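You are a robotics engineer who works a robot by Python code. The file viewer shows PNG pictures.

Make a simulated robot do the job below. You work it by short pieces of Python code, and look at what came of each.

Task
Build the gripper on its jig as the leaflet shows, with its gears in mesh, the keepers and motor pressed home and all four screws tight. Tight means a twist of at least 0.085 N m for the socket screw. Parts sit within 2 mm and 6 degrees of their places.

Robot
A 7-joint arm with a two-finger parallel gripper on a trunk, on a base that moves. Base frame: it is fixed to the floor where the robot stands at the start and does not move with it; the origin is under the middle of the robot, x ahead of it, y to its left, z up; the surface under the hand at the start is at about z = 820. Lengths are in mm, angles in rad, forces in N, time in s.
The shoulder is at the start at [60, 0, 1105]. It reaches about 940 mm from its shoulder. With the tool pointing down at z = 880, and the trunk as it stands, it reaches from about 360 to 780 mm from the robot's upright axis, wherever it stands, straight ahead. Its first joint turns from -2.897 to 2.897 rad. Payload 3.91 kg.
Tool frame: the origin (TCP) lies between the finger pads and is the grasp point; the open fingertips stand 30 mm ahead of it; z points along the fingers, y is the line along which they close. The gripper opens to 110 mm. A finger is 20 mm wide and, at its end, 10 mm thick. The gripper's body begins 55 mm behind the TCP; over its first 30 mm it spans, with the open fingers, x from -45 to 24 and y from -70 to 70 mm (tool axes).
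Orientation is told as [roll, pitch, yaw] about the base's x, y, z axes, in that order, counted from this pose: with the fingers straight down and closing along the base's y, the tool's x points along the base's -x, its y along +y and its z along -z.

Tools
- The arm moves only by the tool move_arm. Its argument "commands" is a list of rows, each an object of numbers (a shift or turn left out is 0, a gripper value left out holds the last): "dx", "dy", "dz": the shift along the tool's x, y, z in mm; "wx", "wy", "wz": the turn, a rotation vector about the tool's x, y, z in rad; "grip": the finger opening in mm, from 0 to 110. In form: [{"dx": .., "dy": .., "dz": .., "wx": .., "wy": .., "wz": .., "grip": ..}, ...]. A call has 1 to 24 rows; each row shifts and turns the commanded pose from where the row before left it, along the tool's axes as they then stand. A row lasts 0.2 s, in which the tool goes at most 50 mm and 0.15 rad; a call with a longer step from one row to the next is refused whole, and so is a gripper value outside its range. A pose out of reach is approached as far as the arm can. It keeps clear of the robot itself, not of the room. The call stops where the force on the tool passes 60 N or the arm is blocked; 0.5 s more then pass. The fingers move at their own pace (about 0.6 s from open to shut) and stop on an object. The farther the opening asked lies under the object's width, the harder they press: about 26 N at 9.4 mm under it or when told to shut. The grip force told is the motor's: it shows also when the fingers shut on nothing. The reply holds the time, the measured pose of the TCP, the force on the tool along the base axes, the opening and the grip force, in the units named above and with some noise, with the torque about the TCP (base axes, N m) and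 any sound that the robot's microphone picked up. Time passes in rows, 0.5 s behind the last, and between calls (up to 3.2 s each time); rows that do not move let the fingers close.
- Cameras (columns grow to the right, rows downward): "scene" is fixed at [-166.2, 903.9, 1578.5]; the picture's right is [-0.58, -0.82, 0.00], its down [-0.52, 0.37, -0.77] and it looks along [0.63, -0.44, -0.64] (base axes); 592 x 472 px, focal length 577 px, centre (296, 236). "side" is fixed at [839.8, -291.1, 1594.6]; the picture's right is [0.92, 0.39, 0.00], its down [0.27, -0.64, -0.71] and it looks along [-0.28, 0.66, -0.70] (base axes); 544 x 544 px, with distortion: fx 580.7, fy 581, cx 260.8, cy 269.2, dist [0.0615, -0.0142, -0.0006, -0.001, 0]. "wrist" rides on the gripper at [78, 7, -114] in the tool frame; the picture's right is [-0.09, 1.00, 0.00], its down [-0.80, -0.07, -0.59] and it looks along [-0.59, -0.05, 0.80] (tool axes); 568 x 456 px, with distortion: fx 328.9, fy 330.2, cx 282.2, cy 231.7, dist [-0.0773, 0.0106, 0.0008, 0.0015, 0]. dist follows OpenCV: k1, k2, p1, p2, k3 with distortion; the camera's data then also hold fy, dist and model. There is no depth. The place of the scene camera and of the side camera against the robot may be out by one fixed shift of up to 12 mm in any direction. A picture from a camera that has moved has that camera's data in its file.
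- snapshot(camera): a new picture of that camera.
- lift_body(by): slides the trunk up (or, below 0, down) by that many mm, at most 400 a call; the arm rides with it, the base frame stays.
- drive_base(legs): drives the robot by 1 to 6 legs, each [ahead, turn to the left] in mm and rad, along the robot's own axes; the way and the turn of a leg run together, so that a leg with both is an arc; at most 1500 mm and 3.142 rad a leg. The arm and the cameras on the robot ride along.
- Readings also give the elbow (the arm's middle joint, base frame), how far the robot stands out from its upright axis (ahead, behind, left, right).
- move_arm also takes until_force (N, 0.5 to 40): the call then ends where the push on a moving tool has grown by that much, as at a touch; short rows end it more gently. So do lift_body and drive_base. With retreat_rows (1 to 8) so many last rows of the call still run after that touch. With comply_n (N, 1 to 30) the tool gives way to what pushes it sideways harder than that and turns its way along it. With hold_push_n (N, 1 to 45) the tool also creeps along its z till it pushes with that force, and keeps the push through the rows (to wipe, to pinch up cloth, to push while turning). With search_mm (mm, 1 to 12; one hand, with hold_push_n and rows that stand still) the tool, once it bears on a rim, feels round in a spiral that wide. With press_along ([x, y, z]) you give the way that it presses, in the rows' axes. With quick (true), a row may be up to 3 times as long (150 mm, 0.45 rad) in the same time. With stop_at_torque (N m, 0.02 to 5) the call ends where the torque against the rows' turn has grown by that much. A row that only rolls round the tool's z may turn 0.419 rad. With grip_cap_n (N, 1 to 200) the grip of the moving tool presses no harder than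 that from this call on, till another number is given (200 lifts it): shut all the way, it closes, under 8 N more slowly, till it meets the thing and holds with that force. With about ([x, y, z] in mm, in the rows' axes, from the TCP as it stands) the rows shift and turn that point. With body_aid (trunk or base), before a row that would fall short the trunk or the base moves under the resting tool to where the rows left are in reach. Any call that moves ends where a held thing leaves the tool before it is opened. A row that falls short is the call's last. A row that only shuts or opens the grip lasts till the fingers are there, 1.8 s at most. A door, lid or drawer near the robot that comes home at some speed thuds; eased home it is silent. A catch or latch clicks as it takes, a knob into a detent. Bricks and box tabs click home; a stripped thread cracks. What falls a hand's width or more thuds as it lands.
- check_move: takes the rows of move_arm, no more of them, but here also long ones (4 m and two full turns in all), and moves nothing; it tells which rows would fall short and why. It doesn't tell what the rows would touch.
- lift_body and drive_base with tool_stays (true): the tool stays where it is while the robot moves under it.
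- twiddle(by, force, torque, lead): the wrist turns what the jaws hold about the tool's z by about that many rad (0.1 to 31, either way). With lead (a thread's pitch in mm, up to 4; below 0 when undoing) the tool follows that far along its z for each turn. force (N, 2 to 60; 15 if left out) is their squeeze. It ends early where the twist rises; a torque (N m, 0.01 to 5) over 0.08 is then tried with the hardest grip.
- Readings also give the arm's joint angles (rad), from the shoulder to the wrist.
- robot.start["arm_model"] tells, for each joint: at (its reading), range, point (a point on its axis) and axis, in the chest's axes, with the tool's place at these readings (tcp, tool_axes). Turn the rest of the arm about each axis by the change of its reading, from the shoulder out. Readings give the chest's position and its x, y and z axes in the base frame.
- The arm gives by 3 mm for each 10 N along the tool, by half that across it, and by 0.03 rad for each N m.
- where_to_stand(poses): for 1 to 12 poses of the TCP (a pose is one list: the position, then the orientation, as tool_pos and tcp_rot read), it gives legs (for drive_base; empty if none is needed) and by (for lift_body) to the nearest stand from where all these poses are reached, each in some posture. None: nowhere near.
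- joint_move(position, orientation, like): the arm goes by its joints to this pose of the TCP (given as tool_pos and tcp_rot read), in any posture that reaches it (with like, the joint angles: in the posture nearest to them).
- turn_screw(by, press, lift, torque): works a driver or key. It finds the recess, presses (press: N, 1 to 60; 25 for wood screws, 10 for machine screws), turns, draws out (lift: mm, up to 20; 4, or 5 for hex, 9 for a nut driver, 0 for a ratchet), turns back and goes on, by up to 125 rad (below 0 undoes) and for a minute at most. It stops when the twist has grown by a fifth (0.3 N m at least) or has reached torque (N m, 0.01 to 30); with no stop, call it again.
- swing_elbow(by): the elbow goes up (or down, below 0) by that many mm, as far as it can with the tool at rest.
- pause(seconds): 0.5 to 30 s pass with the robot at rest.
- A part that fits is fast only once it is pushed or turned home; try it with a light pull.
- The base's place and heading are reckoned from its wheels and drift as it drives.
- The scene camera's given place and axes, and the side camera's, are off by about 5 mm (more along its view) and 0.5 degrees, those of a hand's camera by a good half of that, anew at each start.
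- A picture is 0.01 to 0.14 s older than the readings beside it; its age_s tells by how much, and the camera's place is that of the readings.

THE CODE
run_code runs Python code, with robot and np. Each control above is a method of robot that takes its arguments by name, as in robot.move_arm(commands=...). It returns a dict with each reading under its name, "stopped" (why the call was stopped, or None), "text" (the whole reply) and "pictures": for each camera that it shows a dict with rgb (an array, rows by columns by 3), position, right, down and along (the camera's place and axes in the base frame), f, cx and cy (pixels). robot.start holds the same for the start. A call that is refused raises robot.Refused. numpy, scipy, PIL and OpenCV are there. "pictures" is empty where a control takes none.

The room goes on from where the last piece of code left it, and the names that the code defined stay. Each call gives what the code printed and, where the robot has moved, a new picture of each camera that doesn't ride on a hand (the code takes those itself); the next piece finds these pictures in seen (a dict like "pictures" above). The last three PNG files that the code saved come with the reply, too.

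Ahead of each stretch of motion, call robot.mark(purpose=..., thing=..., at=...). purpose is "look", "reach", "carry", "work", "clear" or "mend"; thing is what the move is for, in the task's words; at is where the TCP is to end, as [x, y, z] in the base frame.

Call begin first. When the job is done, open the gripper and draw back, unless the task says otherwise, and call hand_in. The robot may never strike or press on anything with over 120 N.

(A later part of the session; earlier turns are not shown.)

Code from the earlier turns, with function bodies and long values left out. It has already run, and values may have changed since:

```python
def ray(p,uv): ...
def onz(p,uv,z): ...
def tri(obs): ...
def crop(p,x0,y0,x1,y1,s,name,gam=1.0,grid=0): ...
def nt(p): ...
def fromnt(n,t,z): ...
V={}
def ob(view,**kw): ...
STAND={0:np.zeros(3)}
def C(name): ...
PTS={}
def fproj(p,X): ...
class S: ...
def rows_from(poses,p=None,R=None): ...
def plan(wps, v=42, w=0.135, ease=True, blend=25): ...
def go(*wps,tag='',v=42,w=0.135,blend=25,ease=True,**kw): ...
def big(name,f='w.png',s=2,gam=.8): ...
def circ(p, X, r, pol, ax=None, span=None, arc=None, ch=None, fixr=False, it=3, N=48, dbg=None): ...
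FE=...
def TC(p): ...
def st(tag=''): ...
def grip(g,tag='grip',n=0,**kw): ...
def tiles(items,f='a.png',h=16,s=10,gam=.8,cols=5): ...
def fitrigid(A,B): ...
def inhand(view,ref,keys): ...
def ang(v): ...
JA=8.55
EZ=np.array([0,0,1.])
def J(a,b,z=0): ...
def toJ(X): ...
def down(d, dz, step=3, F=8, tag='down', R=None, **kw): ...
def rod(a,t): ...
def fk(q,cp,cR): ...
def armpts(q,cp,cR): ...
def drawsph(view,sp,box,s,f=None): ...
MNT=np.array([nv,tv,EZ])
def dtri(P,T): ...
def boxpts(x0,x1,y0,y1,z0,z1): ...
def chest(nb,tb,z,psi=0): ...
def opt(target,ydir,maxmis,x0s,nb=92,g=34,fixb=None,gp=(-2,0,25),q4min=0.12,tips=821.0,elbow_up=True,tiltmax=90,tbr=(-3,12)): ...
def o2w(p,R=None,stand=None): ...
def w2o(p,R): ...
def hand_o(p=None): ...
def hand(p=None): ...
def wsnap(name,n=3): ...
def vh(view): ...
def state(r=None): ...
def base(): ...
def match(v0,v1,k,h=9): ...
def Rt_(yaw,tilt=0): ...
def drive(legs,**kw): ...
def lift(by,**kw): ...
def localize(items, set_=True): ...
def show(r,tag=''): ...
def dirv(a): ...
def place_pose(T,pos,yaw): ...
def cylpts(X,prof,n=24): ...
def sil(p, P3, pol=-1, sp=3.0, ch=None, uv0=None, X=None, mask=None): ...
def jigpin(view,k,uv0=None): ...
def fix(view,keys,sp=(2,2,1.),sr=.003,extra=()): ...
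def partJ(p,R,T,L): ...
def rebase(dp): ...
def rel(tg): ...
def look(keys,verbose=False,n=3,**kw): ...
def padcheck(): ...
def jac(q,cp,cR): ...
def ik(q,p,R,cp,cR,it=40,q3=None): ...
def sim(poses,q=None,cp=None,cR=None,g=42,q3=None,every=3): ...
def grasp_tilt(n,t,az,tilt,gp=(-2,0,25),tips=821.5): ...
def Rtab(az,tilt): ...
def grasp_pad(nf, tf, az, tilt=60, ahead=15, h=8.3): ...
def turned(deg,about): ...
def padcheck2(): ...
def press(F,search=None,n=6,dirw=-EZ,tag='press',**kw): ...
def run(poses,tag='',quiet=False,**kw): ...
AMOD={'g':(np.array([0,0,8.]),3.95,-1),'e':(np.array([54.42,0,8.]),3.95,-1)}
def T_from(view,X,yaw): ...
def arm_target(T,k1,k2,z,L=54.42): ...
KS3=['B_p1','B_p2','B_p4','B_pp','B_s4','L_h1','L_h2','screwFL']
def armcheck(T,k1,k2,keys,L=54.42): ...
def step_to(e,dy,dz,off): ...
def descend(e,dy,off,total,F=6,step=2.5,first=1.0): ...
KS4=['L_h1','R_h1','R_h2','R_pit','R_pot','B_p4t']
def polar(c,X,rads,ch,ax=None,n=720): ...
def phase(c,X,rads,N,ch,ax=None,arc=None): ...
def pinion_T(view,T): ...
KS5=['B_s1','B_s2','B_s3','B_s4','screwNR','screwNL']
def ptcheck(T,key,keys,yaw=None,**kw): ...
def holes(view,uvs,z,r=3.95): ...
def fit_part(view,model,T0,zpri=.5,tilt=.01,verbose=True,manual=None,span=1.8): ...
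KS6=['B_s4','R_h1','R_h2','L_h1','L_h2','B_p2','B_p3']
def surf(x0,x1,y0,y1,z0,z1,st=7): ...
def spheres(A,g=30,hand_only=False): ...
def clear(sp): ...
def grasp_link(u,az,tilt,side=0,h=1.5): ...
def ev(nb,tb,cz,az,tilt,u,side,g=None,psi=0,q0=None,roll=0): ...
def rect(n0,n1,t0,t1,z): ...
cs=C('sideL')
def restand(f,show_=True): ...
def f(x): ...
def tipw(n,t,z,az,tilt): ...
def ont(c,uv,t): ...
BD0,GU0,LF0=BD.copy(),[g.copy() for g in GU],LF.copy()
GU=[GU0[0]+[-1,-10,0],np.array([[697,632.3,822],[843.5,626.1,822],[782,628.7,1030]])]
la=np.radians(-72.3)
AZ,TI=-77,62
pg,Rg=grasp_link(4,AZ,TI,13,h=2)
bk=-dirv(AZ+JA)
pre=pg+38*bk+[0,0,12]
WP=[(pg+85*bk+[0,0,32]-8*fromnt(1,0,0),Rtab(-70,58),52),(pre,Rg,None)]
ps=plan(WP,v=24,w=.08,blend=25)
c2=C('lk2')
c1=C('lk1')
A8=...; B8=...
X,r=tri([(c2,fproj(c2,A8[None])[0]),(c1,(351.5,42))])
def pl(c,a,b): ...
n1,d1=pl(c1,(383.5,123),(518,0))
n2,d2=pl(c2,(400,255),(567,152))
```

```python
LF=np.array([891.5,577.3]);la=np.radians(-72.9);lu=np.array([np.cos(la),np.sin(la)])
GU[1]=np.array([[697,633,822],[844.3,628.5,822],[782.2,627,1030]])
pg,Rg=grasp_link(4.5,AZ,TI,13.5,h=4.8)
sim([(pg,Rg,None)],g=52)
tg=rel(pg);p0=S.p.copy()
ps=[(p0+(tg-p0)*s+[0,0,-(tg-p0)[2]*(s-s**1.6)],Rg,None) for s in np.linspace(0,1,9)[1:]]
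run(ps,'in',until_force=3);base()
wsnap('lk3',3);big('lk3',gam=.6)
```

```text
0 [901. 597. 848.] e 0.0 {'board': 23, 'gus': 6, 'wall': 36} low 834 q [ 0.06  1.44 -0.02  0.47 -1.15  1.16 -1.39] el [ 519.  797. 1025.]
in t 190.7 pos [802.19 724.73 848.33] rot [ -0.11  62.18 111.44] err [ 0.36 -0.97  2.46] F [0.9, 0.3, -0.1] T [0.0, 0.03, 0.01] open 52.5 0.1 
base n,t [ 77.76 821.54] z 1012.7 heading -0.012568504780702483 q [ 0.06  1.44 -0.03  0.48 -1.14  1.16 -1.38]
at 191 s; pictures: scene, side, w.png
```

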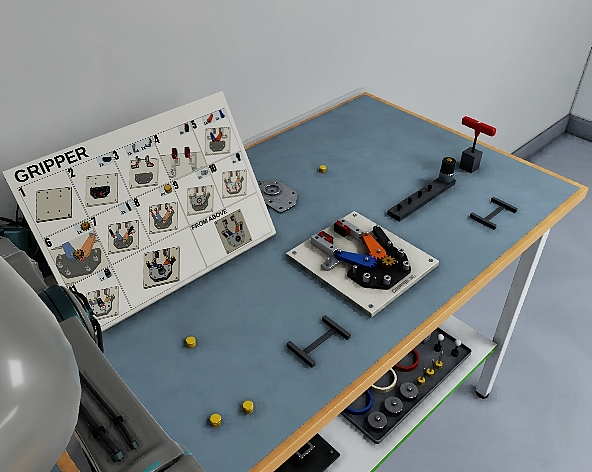

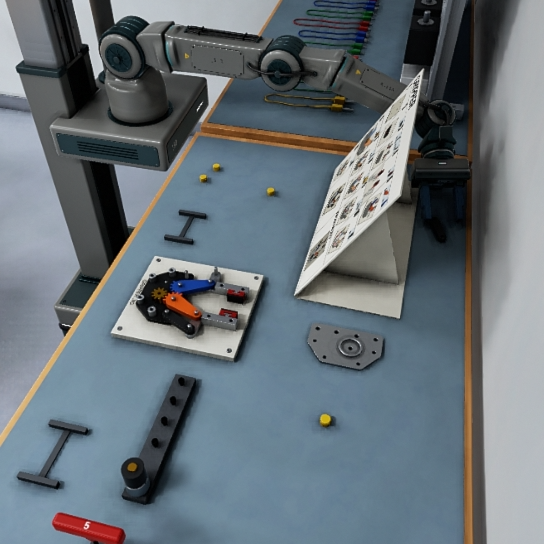

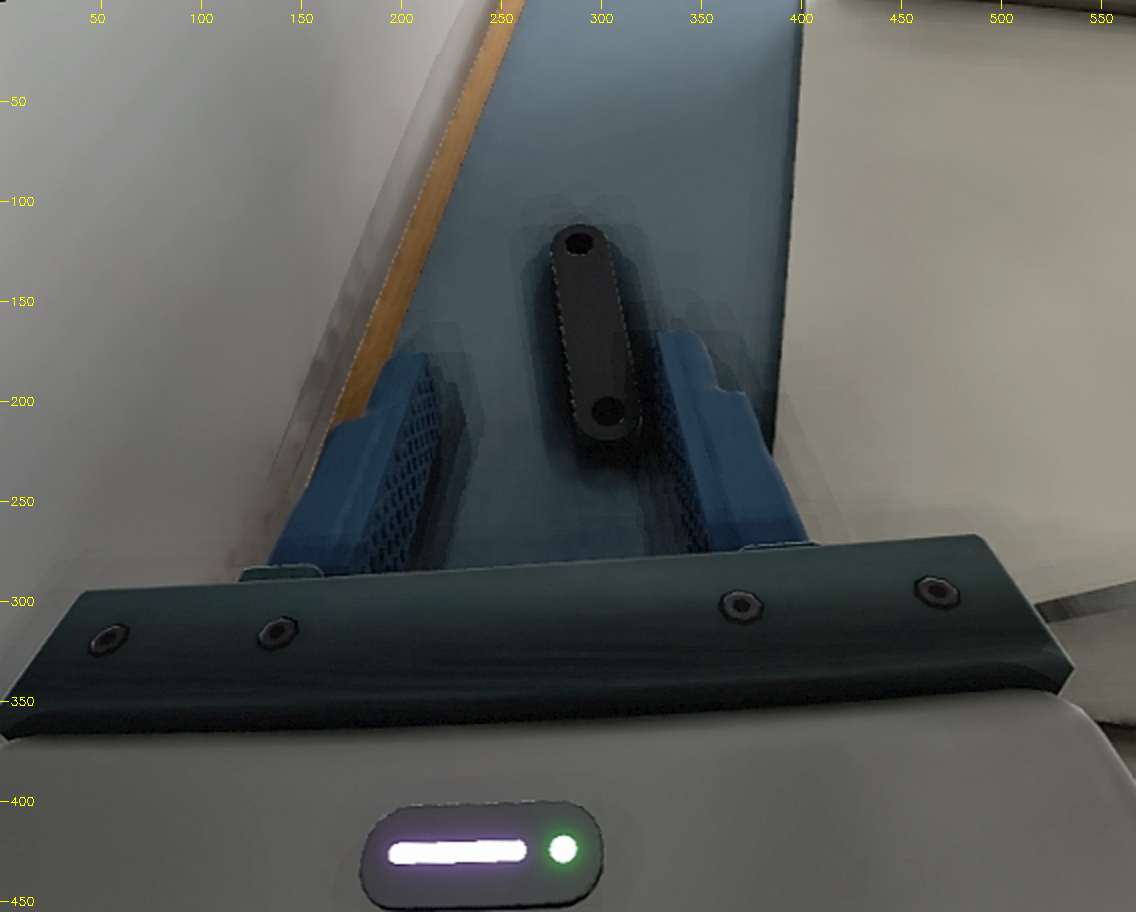

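```python
c3=C('lk3');hp,hR=vh('lk3');tip=hp+hR@[-10,0,30.];print('tip',nt(tip),tip[2])
for z in(828,830,832):
    A=onz(c3,(303.5,205),z);B=onz(c3,(289.3,121.5),z)
    A,ra,_=circ(c3,A,3.9,-1);B,rb,_=circ(c3,B,3.9,-1);u_=(B-A)/np.linalg.norm(B-A);print(z,nt(A),nt(B),np.linalg.norm(A-B),ra,rb,'u',(tip-A)@u_)
X,r=tri([(c2,fproj(c2,B8[None])[0]),(c3,fproj(c3,B[None])[0])]);print('tri',nt(X),X[2],r)
X,r=tri([(c2,fproj(c2,A8[None])[0]),(c3,fproj(c3,A[None])[0])]);print('tri',nt(X),X[2],r)
```

```text
tip [905.95 576.11] 825.4855791148168
828 [891.18 574.57] [907.53 522.1 ] 54.959051186378446 4.141958409688941 4.067839252887806 u 2.919917372189771
830 [890.97 575.7 ] [907.09 523.99] 54.169425197672446 4.084085764384314 4.011374634083981 u 4.065757710433734
832 [890.77 576.84] [906.64 525.88] 53.37481571211816 4.021095043464183 3.9512681705117565 u 5.208911078104165
tri [907.87 522.04] 827.8717476915538 [array([ 0.49, -0.03]), array([-0.56,  0.04])]
tri [891.77 573.56] 826.0497644980516 [array([ 0.69, -0.07]), array([-0.8 ,  0.08])]
at 191 s; pictures: none, as the robot has not moved
```

```python
run([(S.p+[0,0,-2.2]+1.2*dirv(AZ+JA),S.R,None)],'dn',until_force=3)
grip(0,grip_cap_n=7)
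wsnap('lk4',3);big('lk4',gam=.6)
```

```text
dn t 191.4 pos [803.32 722.18 846.91] rot [ -0.27  62.25 111.13] err [ 1.05 -2.41  3.24] F [0.0, -0.4, -0.1] T [0.01, 0.0, 0.03] open 52.5 0.1 
grip t 195.4 pos [803.56 722.11 846.5 ] rot [ -0.06  62.25 111.34] err [ 1.28 -2.48  2.83] F [0.4, 0.7, 2.0] T [-0.01, -0.01, 0.03] open 15.8 6.5 
   > mean force: [0.08, 0.06, 0.05]
at 195 s; pictures: scene, side, w.png
```

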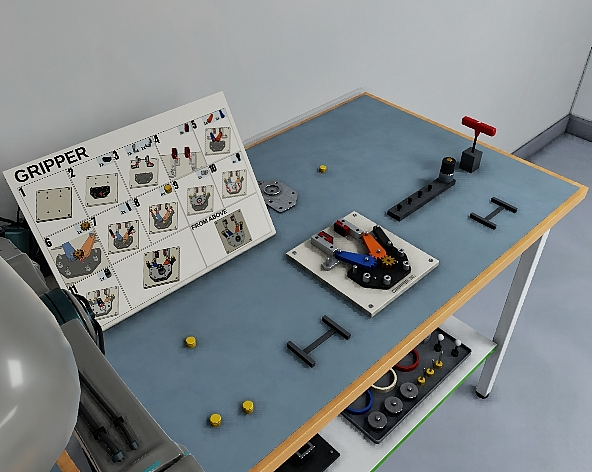

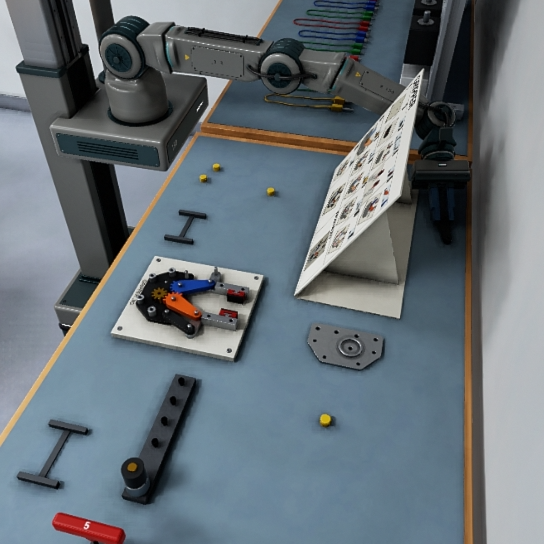

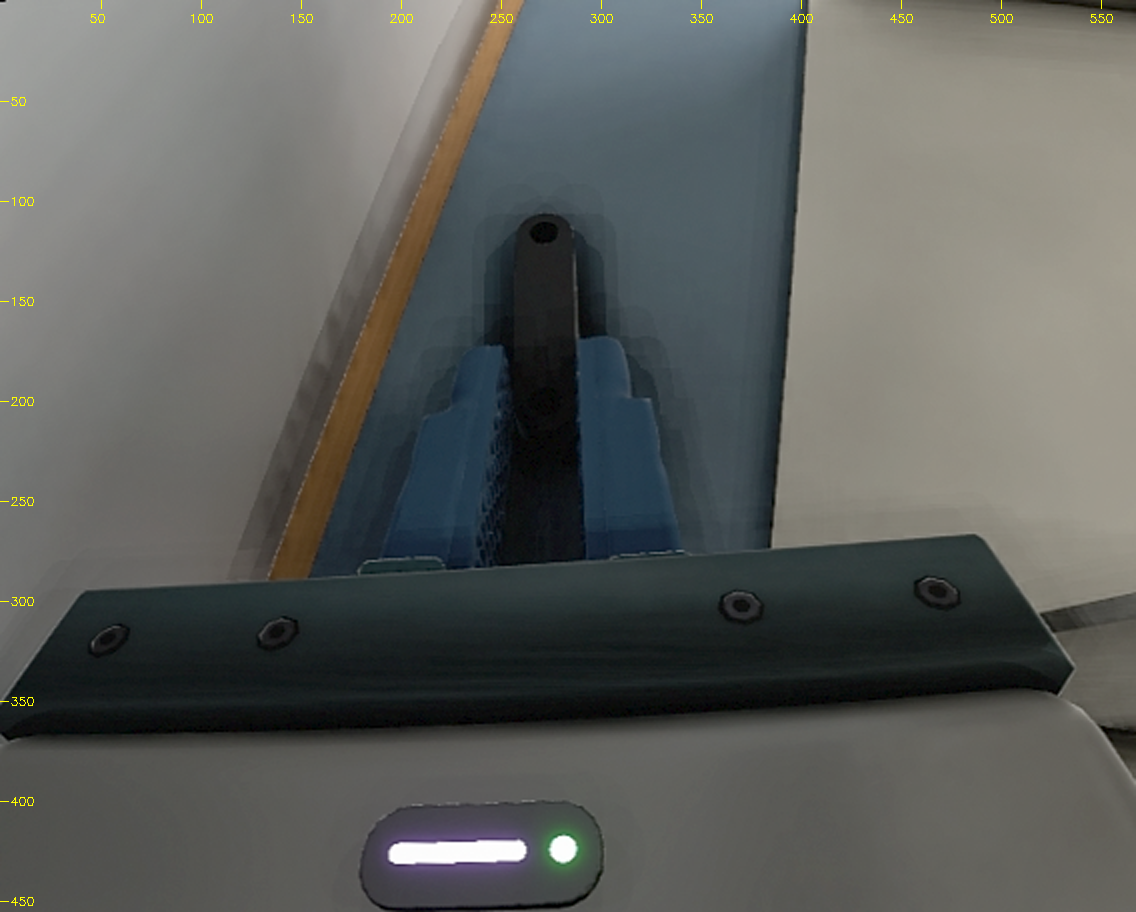

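```python
c4=C('lk4');hp,hR=vh('lk4');tip=hp+hR@[-10,0,30.];print('tip',nt(tip),tip[2])
crop(V['lk4'],235,95,315,245,7,'a.png',.4,10)
for z in(828,829.5,831):
    A=onz(c4,(272.3,199.5),z);B=onz(c4,(271.7,116),z)
    B,rb,_=circ(c4,B,3.9,-1);u_=(B-A)/np.linalg.norm(B-A);print(z,nt(A),nt(B),np.linalg.norm(A-B),rb,'u',(tip-A)@u_,54.4-(B-tip)@u_)
```

```text
tip [906.86 573.28] 823.6847685833777
828 [907.44 571.81] [918.56 518.  ] 54.95278391686024 4.1624553254252685 u -1.550496376382547 -2.103280293242797
829.5 [907.12 572.68] [918.12 519.45] 54.35297400467558 4.1173604774857315 u -0.6383319523949114 -0.5913059570704888
831 [906.79 573.54] [917.67 520.9 ] 53.752351460332214 4.071905469949537 u 0.27384178051685903 0.9214903201846312
at 195 s; pictures: a.png
```

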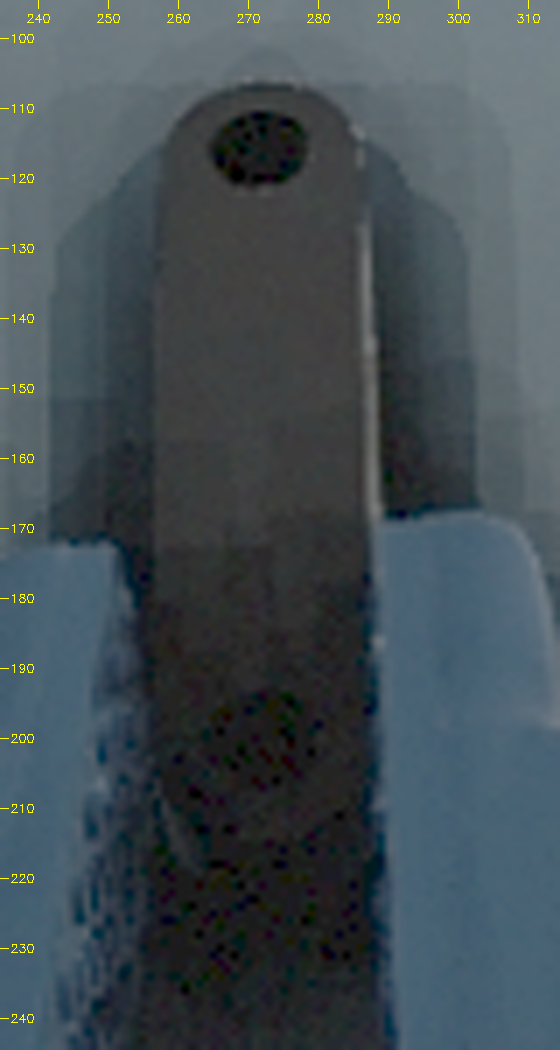

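```python
robot.mark(purpose='carry',thing='second link',at=[float(x) for x in fromnt(560,640,846)])
p0=S.p.copy()
ps=[(p0,S.R.copy(),0)]+[(p0+bk*d+[0,0,z],S.R.copy(),None) for d,z in((5,.3),(15,1.5),(28,5),(38,9))]
run(ps,'out',grip_cap_n=22)
wsnap('lk5',3);big('lk5',gam=.6)
tc4,tc5=TC(V['lk4']),TC(V['lk5'])
```

```text
out t 196.9 pos [789.58 756.2  854.83] rot [ -0.01  62.1  111.43] err [ 1.27 -3.74  2.16] F [-0.1, -0.6, -0.3] T [0.02, 0.03, 0.01] open 15.3 20.9
at 197 s; pictures: scene, side, w.png
```

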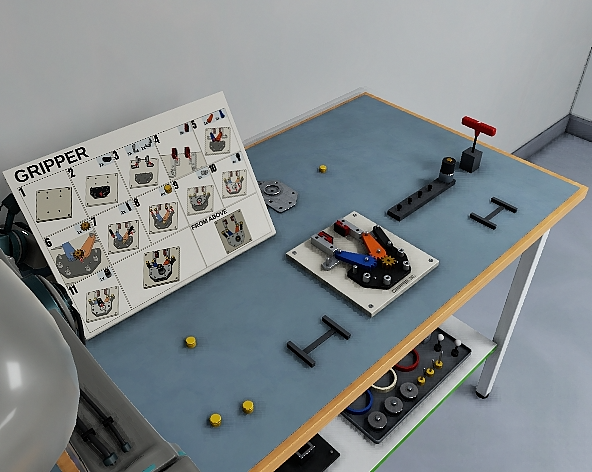

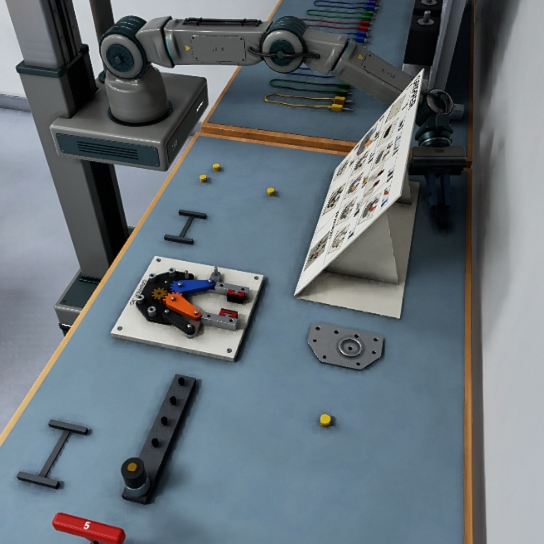

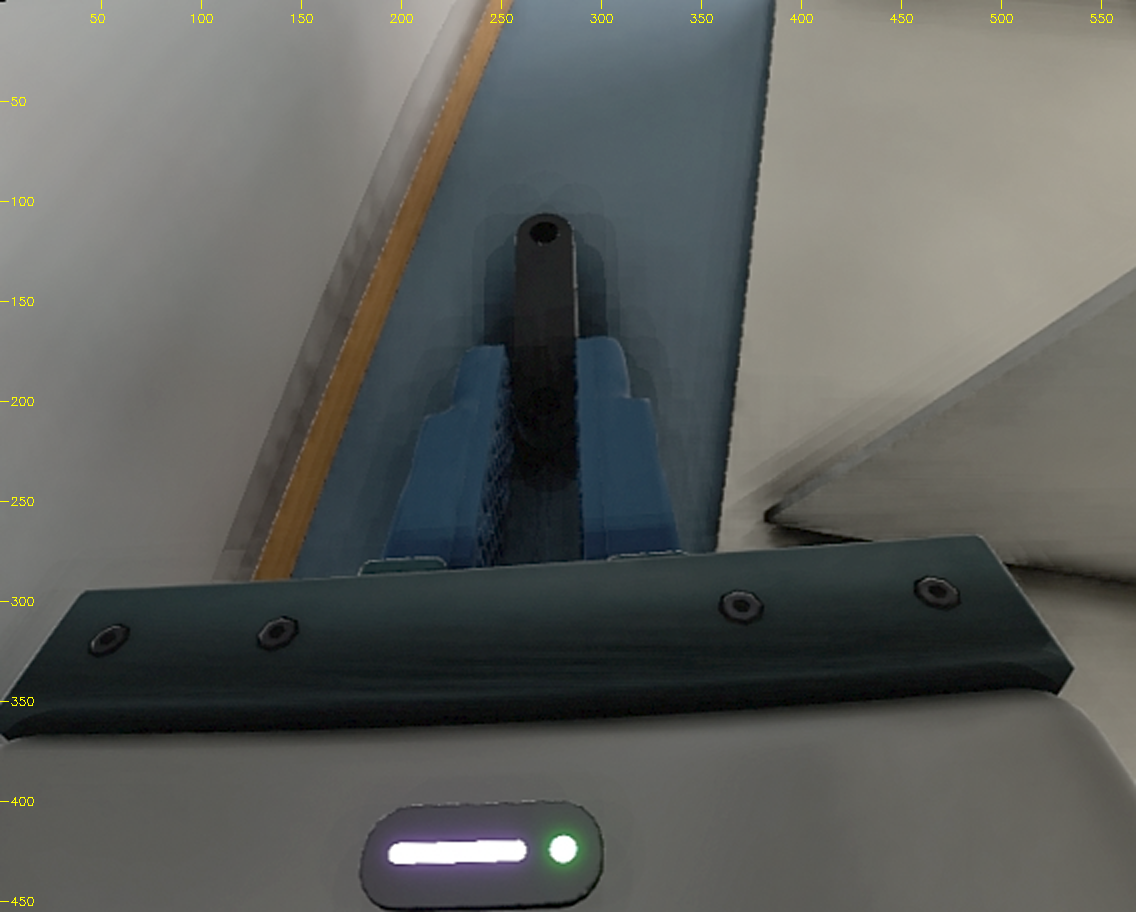

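```python
for uv in((424,123),(463,117),(402,106),(398,98),(345,108),(322,108),(268,99),(412,62)):print(uv,nt(onz(cs,uv,820)))
crop(V['sideL'],250,0,480,140,4,'a.png',.8,20)
def linkpts(p,R):
    T=Rg.T@np.array([dirv(AZ+JA)*d+dirv(AZ+JA+90)*s+[0,0,z] for d in(-8,30,64) for s in(-8,8) for z in(-2,6)]).T
    return p+R@[-10,0,30.]+(R@T).T
WP=[tipw(872,720,862,-62,56),tipw(790,790,880,-55,42),tipw(640,800,875,-68,48),tipw(570,745,836,-80,62)]
ps=plan(WP,v=30,w=.11,blend=40);print(len(ps))
q,cp,cR=state()
for i,(p,R,_) in enumerate(ps):
    q,e=ik(q,p,R,cp,cR);A=armpts(q,cp,cR);cl={k:round(float(v.min())) for k,v in clear(spheres(A,16)).items()};L=linkpts(p,R);c2_={k:round(float(v.min())) for k,v in clear(np.c_[L,np.zeros(len(L))]).items()}
    print(i,(MNT@p).round(0),'e %.1f'%e,cl,c2_,'wr',(MNT@A['wr']).round(0),q)
```

```text
(424, 123) [847.31 985.16]
(463, 117) [ 942.43 1038.25]
(402, 106) [ 785.45 1059.58]
(398, 98) [ 771.17 1100.69]
(345, 108) [ 639.83 1013.48]
(322, 108) [580.43 998.83]
(268, 99) [ 428.91 1010.83]
(412, 62) [ 791.28 1328.49]
17
0 [888. 649. 858.] e 0.0 {'board': 61, 'gus': 32, 'wall': 50} {'board': 183, 'gus': 40, 'wall': 65} wr [842. 822. 956.] [-0.02  1.29 -0.05  0.76 -1.16  1.12 -1.25]
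1 [881. 675. 866.] e 0.0 {'board': 50, 'gus': 36, 'wall': 61} {'board': 172, 'gus': 47, 'wall': 67} wr [824. 842. 970.] [-0.05  1.19 -0.04  0.92 -1.18  1.05 -1.21]
2 [873. 701. 875.] e 0.0 {'board': 47, 'gus': 51, 'wall': 71} {'board': 161, 'gus': 50, 'wall': 70} wr [806. 862. 984.] [-0.08  1.11 -0.03  1.05 -1.2   1.   -1.19]
3 [863. 726. 883.] e 0.0 {'board': 50, 'gus': 68, 'wall': 85} {'board': 149, 'gus': 57, 'wall': 75} wr [786. 879. 996.] [-0.1   1.04 -0.03  1.17 -1.22  0.95 -1.16]
4 [847. 747. 891.] e 0.0 {'board': 54, 'gus': 85, 'wall': 101} {'board': 134, 'gus': 60, 'wall': 89} wr [ 767.  891. 1013.] [-0.11  0.96  0.    1.27 -1.21  0.91 -1.17]
5 [827. 766. 897.] e 0.0 {'board': 52, 'gus': 102, 'wall': 122} {'board': 118, 'gus': 69, 'wall': 108} wr [ 746.  900. 1030.] [-0.1   0.89  0.04  1.37 -1.19  0.88 -1.18]
6 [804. 783. 903.] e 0.0 {'board': 58, 'gus': 119, 'wall': 144} {'board': 107, 'gus': 84, 'wall': 130} wr [ 724.  906. 1046.] [-0.09  0.82  0.08  1.46 -1.15  0.86 -1.21]
7 [780. 795. 906.] e 0.0 {'board': 68, 'gus': 132, 'wall': 168} {'board': 98, 'gus': 99, 'wall': 153} wr [ 702.  908. 1059.] [-0.08  0.75  0.11  1.56 -1.12  0.82 -1.23]
8 [754. 803. 908.] e 0.0 {'board': 70, 'gus': 138, 'wall': 193} {'board': 82, 'gus': 103, 'wall': 182} wr [ 679.  921. 1057.] [-0.12  0.71  0.09  1.65 -1.14  0.84 -1.13]
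9 [725. 806. 906.] e 0.0 {'board': 61, 'gus': 140, 'wall': 220} {'board': 63, 'gus': 103, 'wall': 213} wr [ 654.  930. 1053.] [-0.16  0.67  0.07  1.74 -1.16  0.86 -1.03]
10 [697. 809. 905.] e 0.0 {'board': 61, 'gus': 145, 'wall': 247} {'board': 39, 'gus': 103, 'wall': 244} wr [ 630.  938. 1049.] [-0.19  0.63  0.05  1.83 -1.18  0.88 -0.93]
11 [668. 811. 904.] e 0.0 {'board': 71, 'gus': 155, 'wall': 274} {'board': 23, 'gus': 105, 'wall': 275} wr [ 605.  946. 1045.] [-0.23  0.6   0.04  1.91 -1.19  0.91 -0.84]
12 [641. 809. 900.] e 0.0 {'board': 79, 'gus': 163, 'wall': 299} {'board': 25, 'gus': 109, 'wall': 304} wr [ 584.  950. 1037.] [-0.26  0.58  0.03  1.98 -1.2   0.93 -0.75]
13 [618. 801. 891.] e 0.0 {'board': 78, 'gus': 162, 'wall': 321} {'board': 26, 'gus': 108, 'wall': 331} wr [ 566.  953. 1019.] [-0.3   0.6   0.    2.04 -1.22  0.98 -0.63]
14 [596. 788. 878.] e 0.0 {'board': 75, 'gus': 156, 'wall': 341} {'board': 40, 'gus': 106, 'wall': 357} wr [552. 951. 994.] [-0.33  0.63 -0.03  2.08 -1.25  1.03 -0.51]
15 [576. 773. 865.] e 0.0 {'board': 77, 'gus': 152, 'wall': 360} {'board': 61, 'gus': 112, 'wall': 382} wr [540. 947. 967.] [-0.35  0.68 -0.06  2.12 -1.27  1.08 -0.4 ]
16 [566. 766. 859.] e 0.0 {'board': 81, 'gus': 153, 'wall': 368} {'board': 72, 'gus': 118, 'wall': 394} wr [535. 945. 955.] [-0.36  0.71 -0.07  2.13 -1.27  1.1  -0.35]
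at 197 s; pictures: a.png
```

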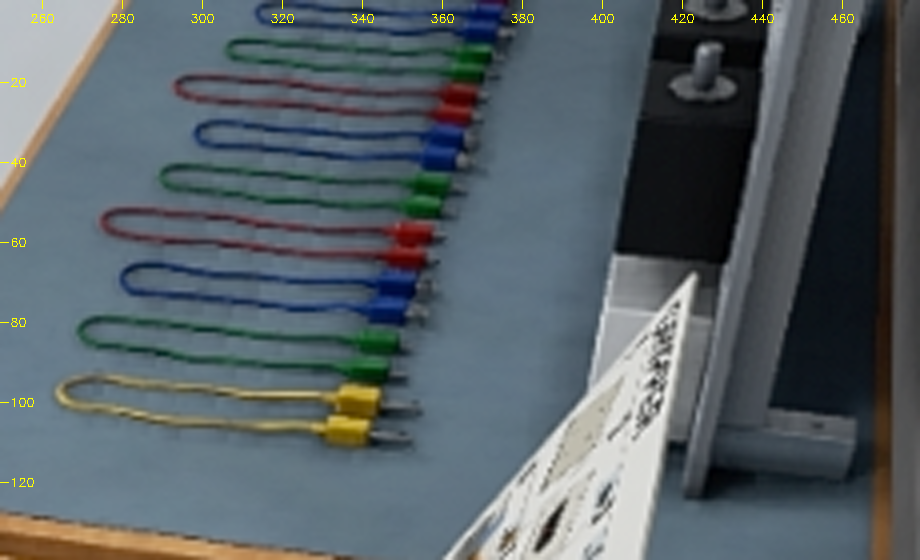

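```python
run(ps,'carry');base()
wsnap('lk6',3);big('lk6',gam=.7)
```

```text
carry t 200.8 pos [446.39 840.03 859.45] rot [  0.02  62.3  108.58] err [ 0.42 -2.09  0.53] F [-0.4, -0.3, 0.1] T [0.0, 0.03, 0.0] open 15.3 20.8 
base n,t [ 77.81 820.52] z 1009.3 heading -0.012568504780702483 q [-0.33  0.7  -0.03  2.14 -1.29  1.13 -0.34]
at 201 s; pictures: scene, side, w.png
```

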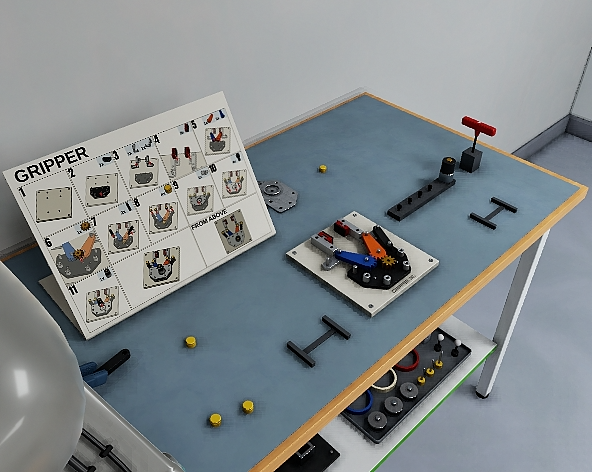

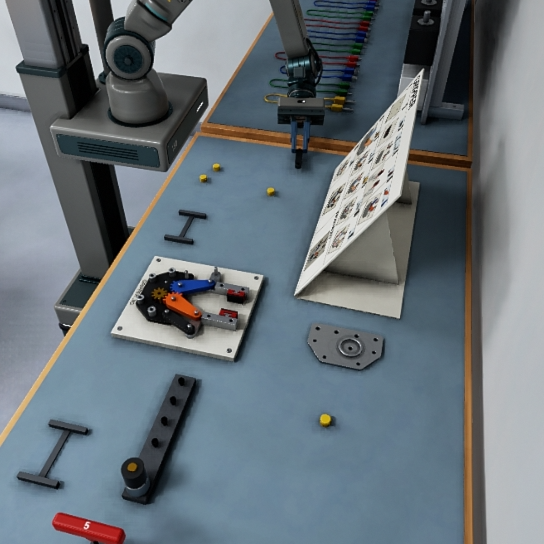

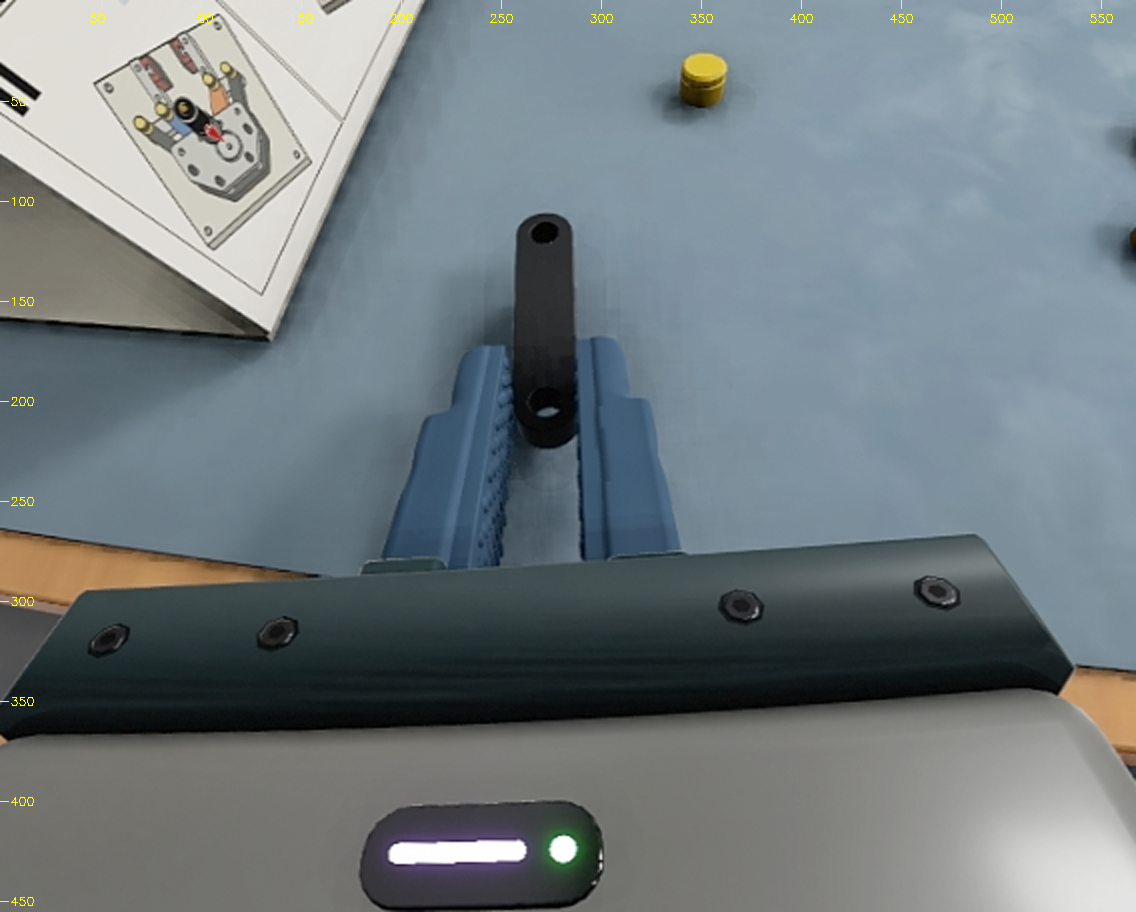

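```python
hp,hR=hand();tip=hp+hR@[-10,0,30.];print(tip[2])
dz=tip[2]-821.6
run([(S.p-[0,0,z],S.R,None) for z in(4,8,10.5,12.5,dz)],'down',until_force=2.5)
hp,hR=hand();tip=hp+hR@[-10,0,30.];print(tip[2])
```

```text
836.6469647327367
down t 202.1 pos [446.17 840.29 844.37] rot [  0.2   62.32 108.67] err [ 0.19 -1.83  0.5 ] F [1.0, -0.4, 0.5] T [0.01, -0.02, -0.01] open 15.3 21.3 
821.5790801656276
at 202 s; pictures: scene, side
```

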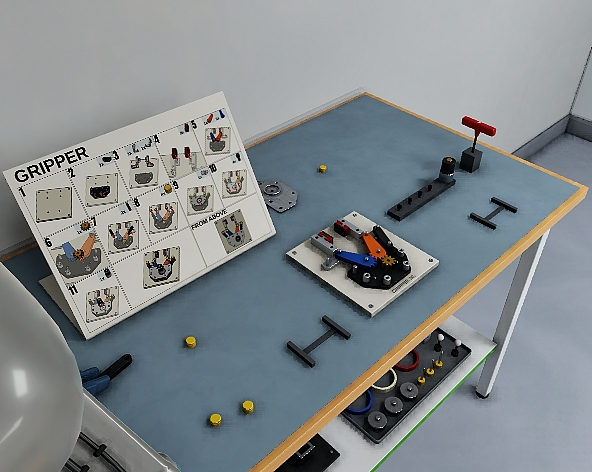

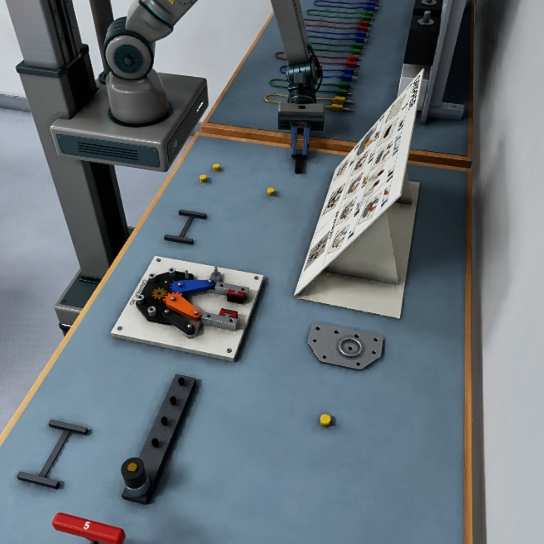

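```python
cm=S.p+S.R@[-10,0,30.];fw=dirv(-80+JA)
cen=cm+fw*(0.6+13.4)
robot.mark(purpose='reach',thing='second link',at=[float(cen[0]),float(cen[1]),852.])
ps=[(S.p.copy(),S.R.copy(),32)]
for s in (.04,.14,.26,.38,.5,.62,.74,.86,.96,1):
    R=Rtab(-80,62*(1-s));corner=cm+fw*(4.0*s)+[0,0,7*np.sin(np.pi*min(s*1.6,.5))-2*s]
    ps.append((corner-R@[-10,0,30.],R,None))
run(ps,'swing',grip_cap_n=200)
wsnap('lk7',3);big('lk7',gam=.7);print(hand()[0],cen)
```

```text
swing t 204.9 pos [457.81 806.14 856.25] rot [ -0.05  -0.03 108.58] err [ 0.45 -2.05  0.29] F [-0.1, -0.3, 0.2] T [0.0, 0.0, -0.03] open 32.5 0.1 
[457.81 806.14 856.25] [457.36 808.19 820.95]
at 205 s; pictures: scene, side, w.png
```

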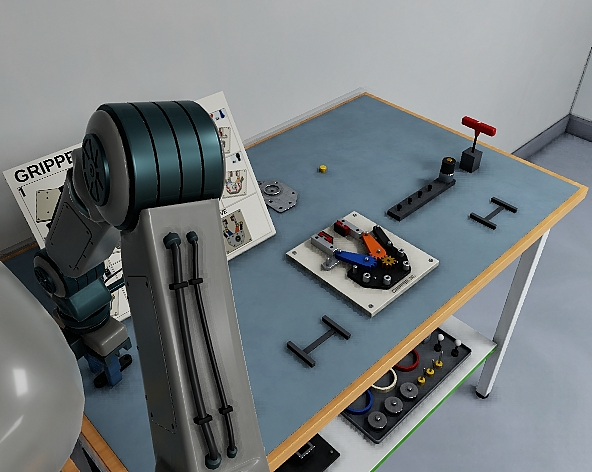

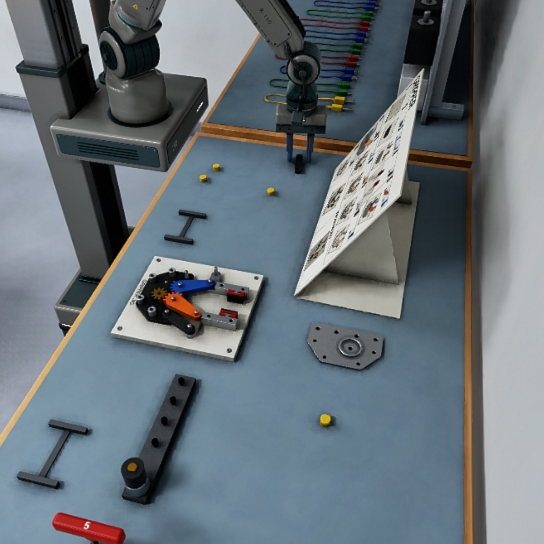

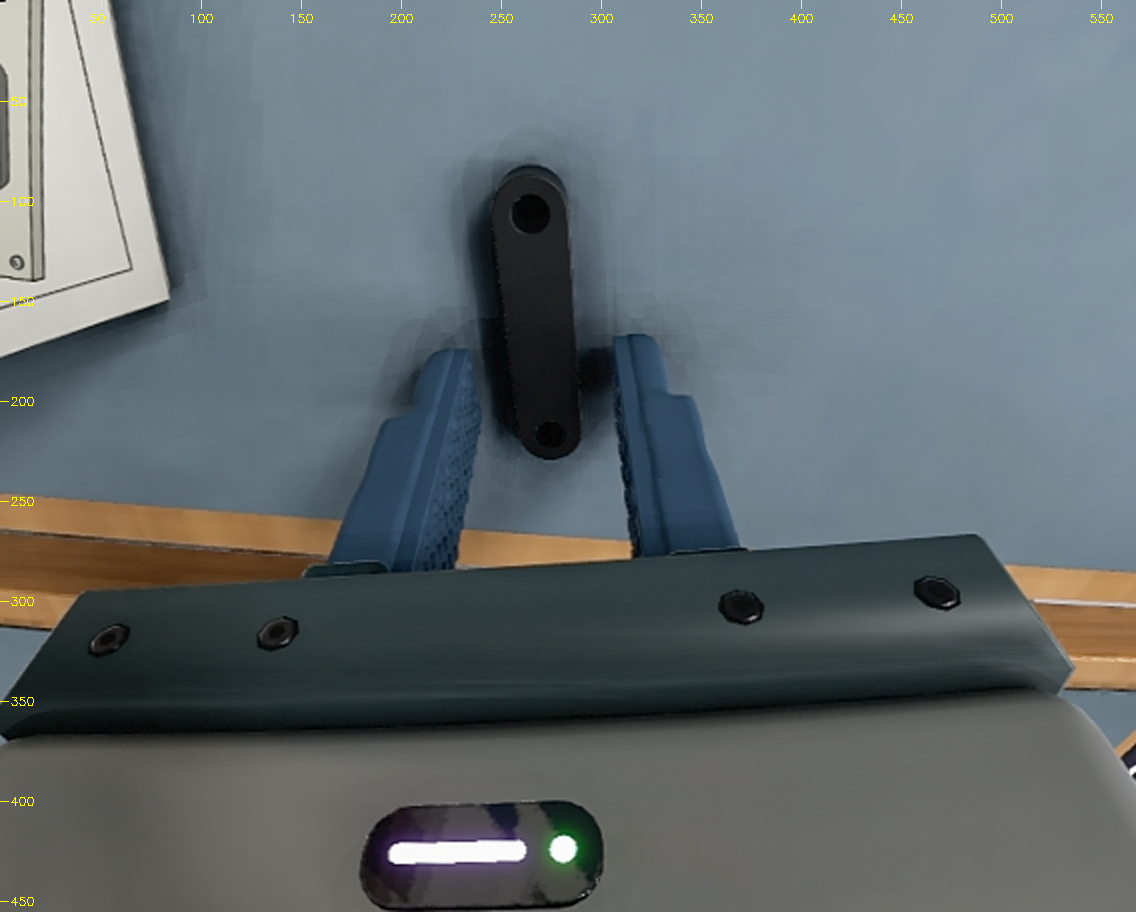

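```python
c=C('lk7');hp,hR=vh('lk7')
for z in(827,828,829):
    B=onz(c,(265,106),z);A=onz(c,(274.7,217),z)
    B,rb,_=circ(c,B,4,-1);A,ra,_=circ(c,A,4,-1);print(z,hR.T@(B-hp),hR.T@(A-hp),np.linalg.norm(A-B),ra,rb)
print(AMOD);print(KS3,KS4,KS5,KS6)
print([ (k,v) for k,v in FE.items()])
```

```text
827 [38.98  1.23 29.22] [-15.77   0.15  29.25] 54.754637280488915 3.9389114787114377 4.00635175893198
828 [39.25  1.3  28.22] [-15.09   0.22  28.25] 54.34970243533014 3.913659463579545 3.978441191982607
829 [39.53  1.37 27.22] [-14.42   0.3   27.25] 53.95576793377712 3.8844260063702576 3.9495258911185913
{'g': (array([0., 0., 8.]), 3.95, -1), 'e': (array([54.42,  0.  ,  8.  ]), 3.95, -1)}
['B_p1', 'B_p2', 'B_p4', 'B_pp', 'B_s4', 'L_h1', 'L_h2', 'screwFL'] ['L_h1', 'R_h1', 'R_h2', 'R_pit', 'R_pot', 'B_p4t'] ['B_s1', 'B_s2', 'B_s3', 'B_s4', 'screwNR', 'screwNL'] ['B_s4', 'R_h1', 'R_h2', 'L_h1', 'L_h2', 'B_p2', 'B_p3']
[('b_p1', (3, 1)), ('b_p2', (3, 1)), ('b_p3', (3, 1)), ('b_p4', (3, 1)), ('b_pp', (2.5, 1)), ('b_s1', (7, 1)), ('b_s2', (7, 1)), ('b_s3', (7, 1)), ('b_s4', (7, 1)), ('b_h1', (3.3, -1)), ('b_h2', (3.3, -1)), ('bl_1', (3.5, -1)), ('bl_2', (3.5, -1)), ('c_s1', (3.2, -1)), ('c_s2', (3.2, -1)), ('B_p1', (3.45, 1)), ('B_p2', (3.45, 1)), ('B_p3', (3.45, 1)), ('B_p4', (3.45, 1)), ('B_pp', (2.8, 1)), ('B_s1', (6.45, 1)), ('B_s2', (6.45, 1)), ('B_s3', (6.45, 1)), ('B_s4', (6.45, 1)), ('screwFR', (4.6, -1)), ('screwFL', (4.6, -1)), ('screwNR', (4.6, -1)), ('screwNL', (4.6, -1)), ('R_h1', (3.4, -1)), ('R_h2', (3.4, -1)), ('R_pi', (3.4, 1)), ('R_po', (3.4, 1)), ('L_h1', (3.4, -1)), ('L_h2', (3.4, -1)), ('R_pit', (2.4, 1)), ('R_pot', (2.4, 1)), ('L_pit', (2.4, 1)), ('L_pot', (2.4, 1)), ('B_p4t', (2.4, 1)), ('B_p1t', (2.4, 1)), ('B_p2t', (2.4, 1)), ('B_p3t', (2.4, 1))]
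at 205 s; pictures: none, as the robot has not moved
```

```python
pn=S.p+S.R@[-1.7,.55,4.2];Rn=S.R@rod(EZ,np.radians(1.1))
run([(pn,Rn,None)],'dn')
grip(0)
wsnap('lk8',3)
Rl=np.array([[-1.,0,0],[0,1,0],[0,0,-1]])
T2=fit_part('lk8',AMOD,(Rl,np.array([41.,0,32.])))
print(T2)
c=C('lk6');X,r,res=circ(c,onz(c,(351,33),831),7,1);print('k4',nt(X),r)
print('board corner',nt(onz(c,(135,169),821)),nt(onz(C('lk7'),(85,149),821)))
```

```text
dn t 205.5 pos [457.22 806.93 852.45] rot [ -0.16  -0.03 107.53] err [ 0.92 -2.7   0.7 ] F [0.7, 0.3, -0.9] T [0.0, 0.03, -0.01] open 32.5 0.0 
grip t 206.1 pos [457.12 806.99 852.43] rot [ -0.15  -0.01 107.53] err [ 0.82 -2.64  0.67] F [-0.3, 0.2, 0.7] T [-0.02, 0.02, 0.0] open 15.5 26.1 
   > mean force: [0.03, -0.26, 0.45]
   g [40.2  -0.39 24.  ] r 4.03 res 0.05
   e [-14.67   0.56  24.  ] r 3.88 res 0.08
in hand shift [ 0.82 -0.37  0.23] [ 0.   -0.49  1.04] res [ 0.   0.  -0.  -0.1]
(array([[-1.  ,  0.02,  0.01],
       [ 0.02,  1.  , -0.  ],
       [-0.01,  0.  , -1.  ]]), array([40.18, -0.37, 31.77]))
k4 [535.78 592.75] 7.344377951909352
board corner [663.32 714.91] [662.07 717.81]
at 206 s; pictures: scene, side
```

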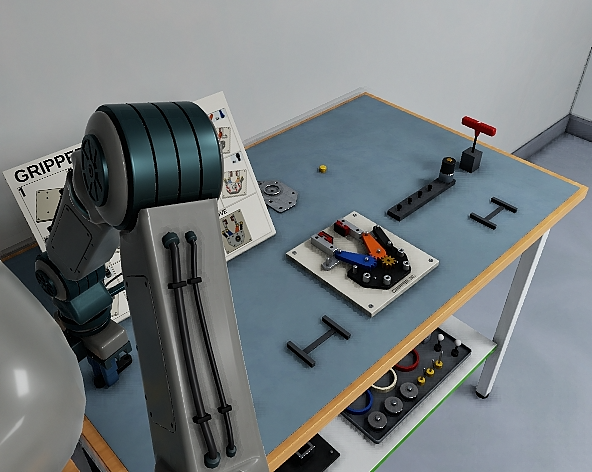

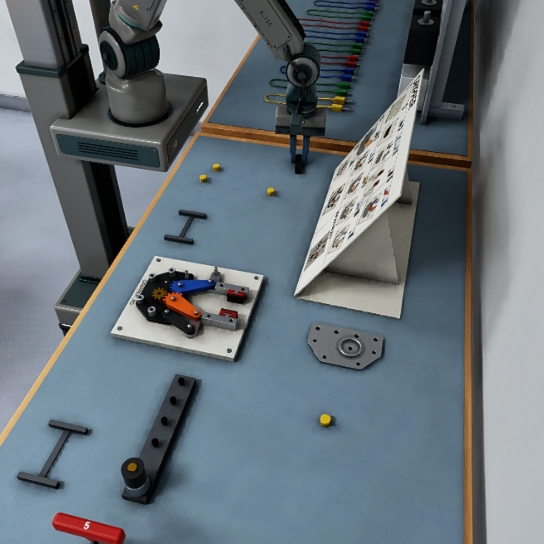

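```python
po,Ro=w2o(S.p,S.R);STAND[S.stand]=STAND[S.stand]+np.r_[fromnt(0,8.5,0)[:2],0];S.p,S.R=o2w(po,Ro);BD=BD0.copy();GU=[g.copy() for g in GU0]
pt,Rt=arm_target(T2,'B_p1','L_po',840);print(nt(pt),pt[2],ang(-Rt[:,0]))
robot.mark(purpose='carry',thing='second link',at=[float(x) for x in pt])
q,cp,cR=state();b=nt(cp);d=nt(pt)-[20,200]
go((S.p+[0,0,35],None,None),(fromnt(b[0]+d[0],b[1]+d[1],930),Rt,None),v=40,w=.14)
drive([[-105,0],[0,float(np.radians(-89.5))],[628,0],[0,float(np.radians(89.5))]])
wsnap('st3');big('st3')
```

```text
[490.68 305.3 ] 871.425393009821 31.26793601956323
 t 209.2 pos [ 404.31 1004.59  931.31] rot [ 0.18  0.49 31.33] err [ 0.72 -0.89  1.31] F [0.2, -0.2, 0.2] T [0.02, 0.03, -0.01] open 15.5 26.2 
drive t 221.0 pos [409.46 363.54 931.71] rot [ 0.25  0.34 30.06] err [0. 0. 0.] F [0.1, 0.1, -0.3] T [0.0, 0.0, -0.01] open 15.5 25.7 
base n,t [-14.65 206.76] z 1009.6 heading -1.360098693998948 q [ 0.    0.33  0.29  2.05 -0.13  0.79 -0.03]
at 221 s; pictures: scene, side, w.png
```

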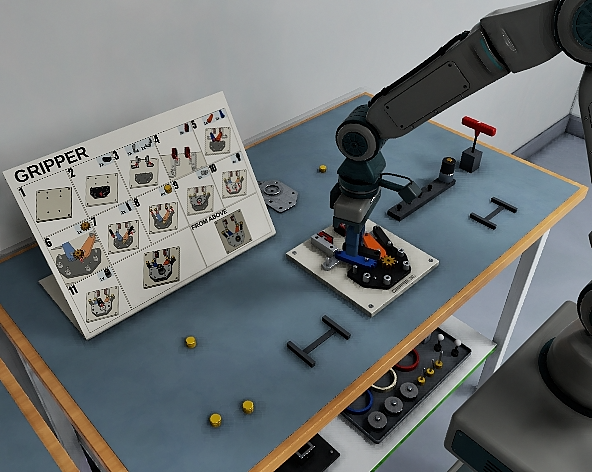

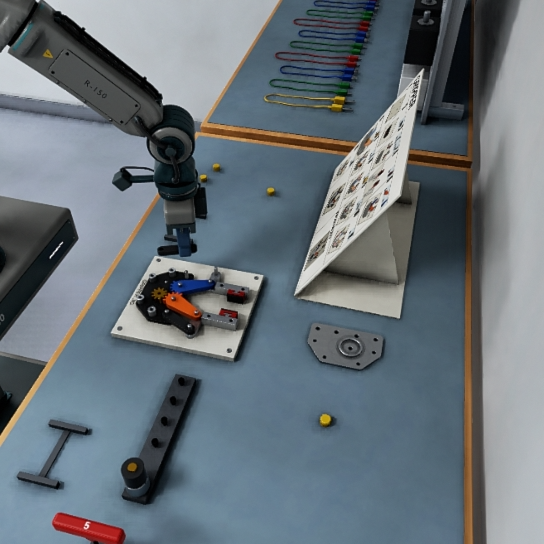

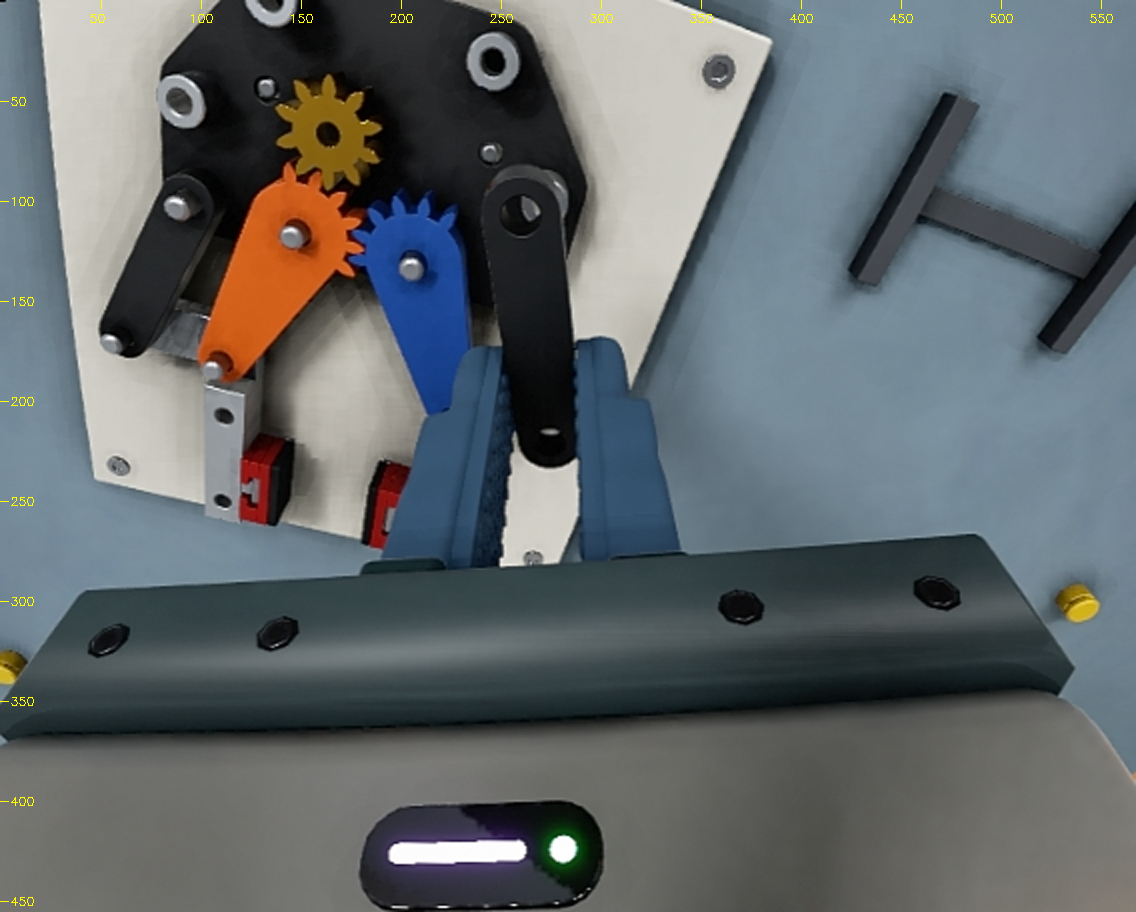

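```python
def reloc(view,guess):
    c=C(view)
    for k,uv in guess.items():
        X,r,res=circ(c,onz(c,uv,PTS[k][2]),*FE[k]);print(k,(X-PTS[k])[:2],'r %.2f %.2f'%(r,res));ob(view,**{k:fproj(c,X[None])[0]})
    localize([(view,k) for k in guess]);base()
reloc('st3',dict(B_s2=(246,30),B_s4=(90,50),screwNL=(359,35),screwFR=(59,232),R_h1=(111.5,207),R_h2=(111,250)))
```

```text
B_s2 [5.97 2.11] r 6.47 0.06
B_s4 [6.14 2.01] r 6.47 0.05
screwNL [6.74 1.28] r 4.54 0.11
screwFR [6.18 0.39] r 4.93 0.16
R_h1 [6.76 0.67] r 3.37 0.07
R_h2 [ 7.14 -0.29] r 3.36 0.08
stand [-15.89  -1.21   1.88] -> [-22.21  -2.63   7.01] res [-1.4  0.6 -1.2 -0.5  0.5  0.5  0.2 -0.   0.4 -0.4  1.3 -0.4]
base n,t [-21.   204.05] z 1009.6 heading -1.0659003310229362 q [ 0.    0.33  0.29  2.05 -0.13  0.79 -0.03]
at 221 s; pictures: none, as the robot has not moved
```

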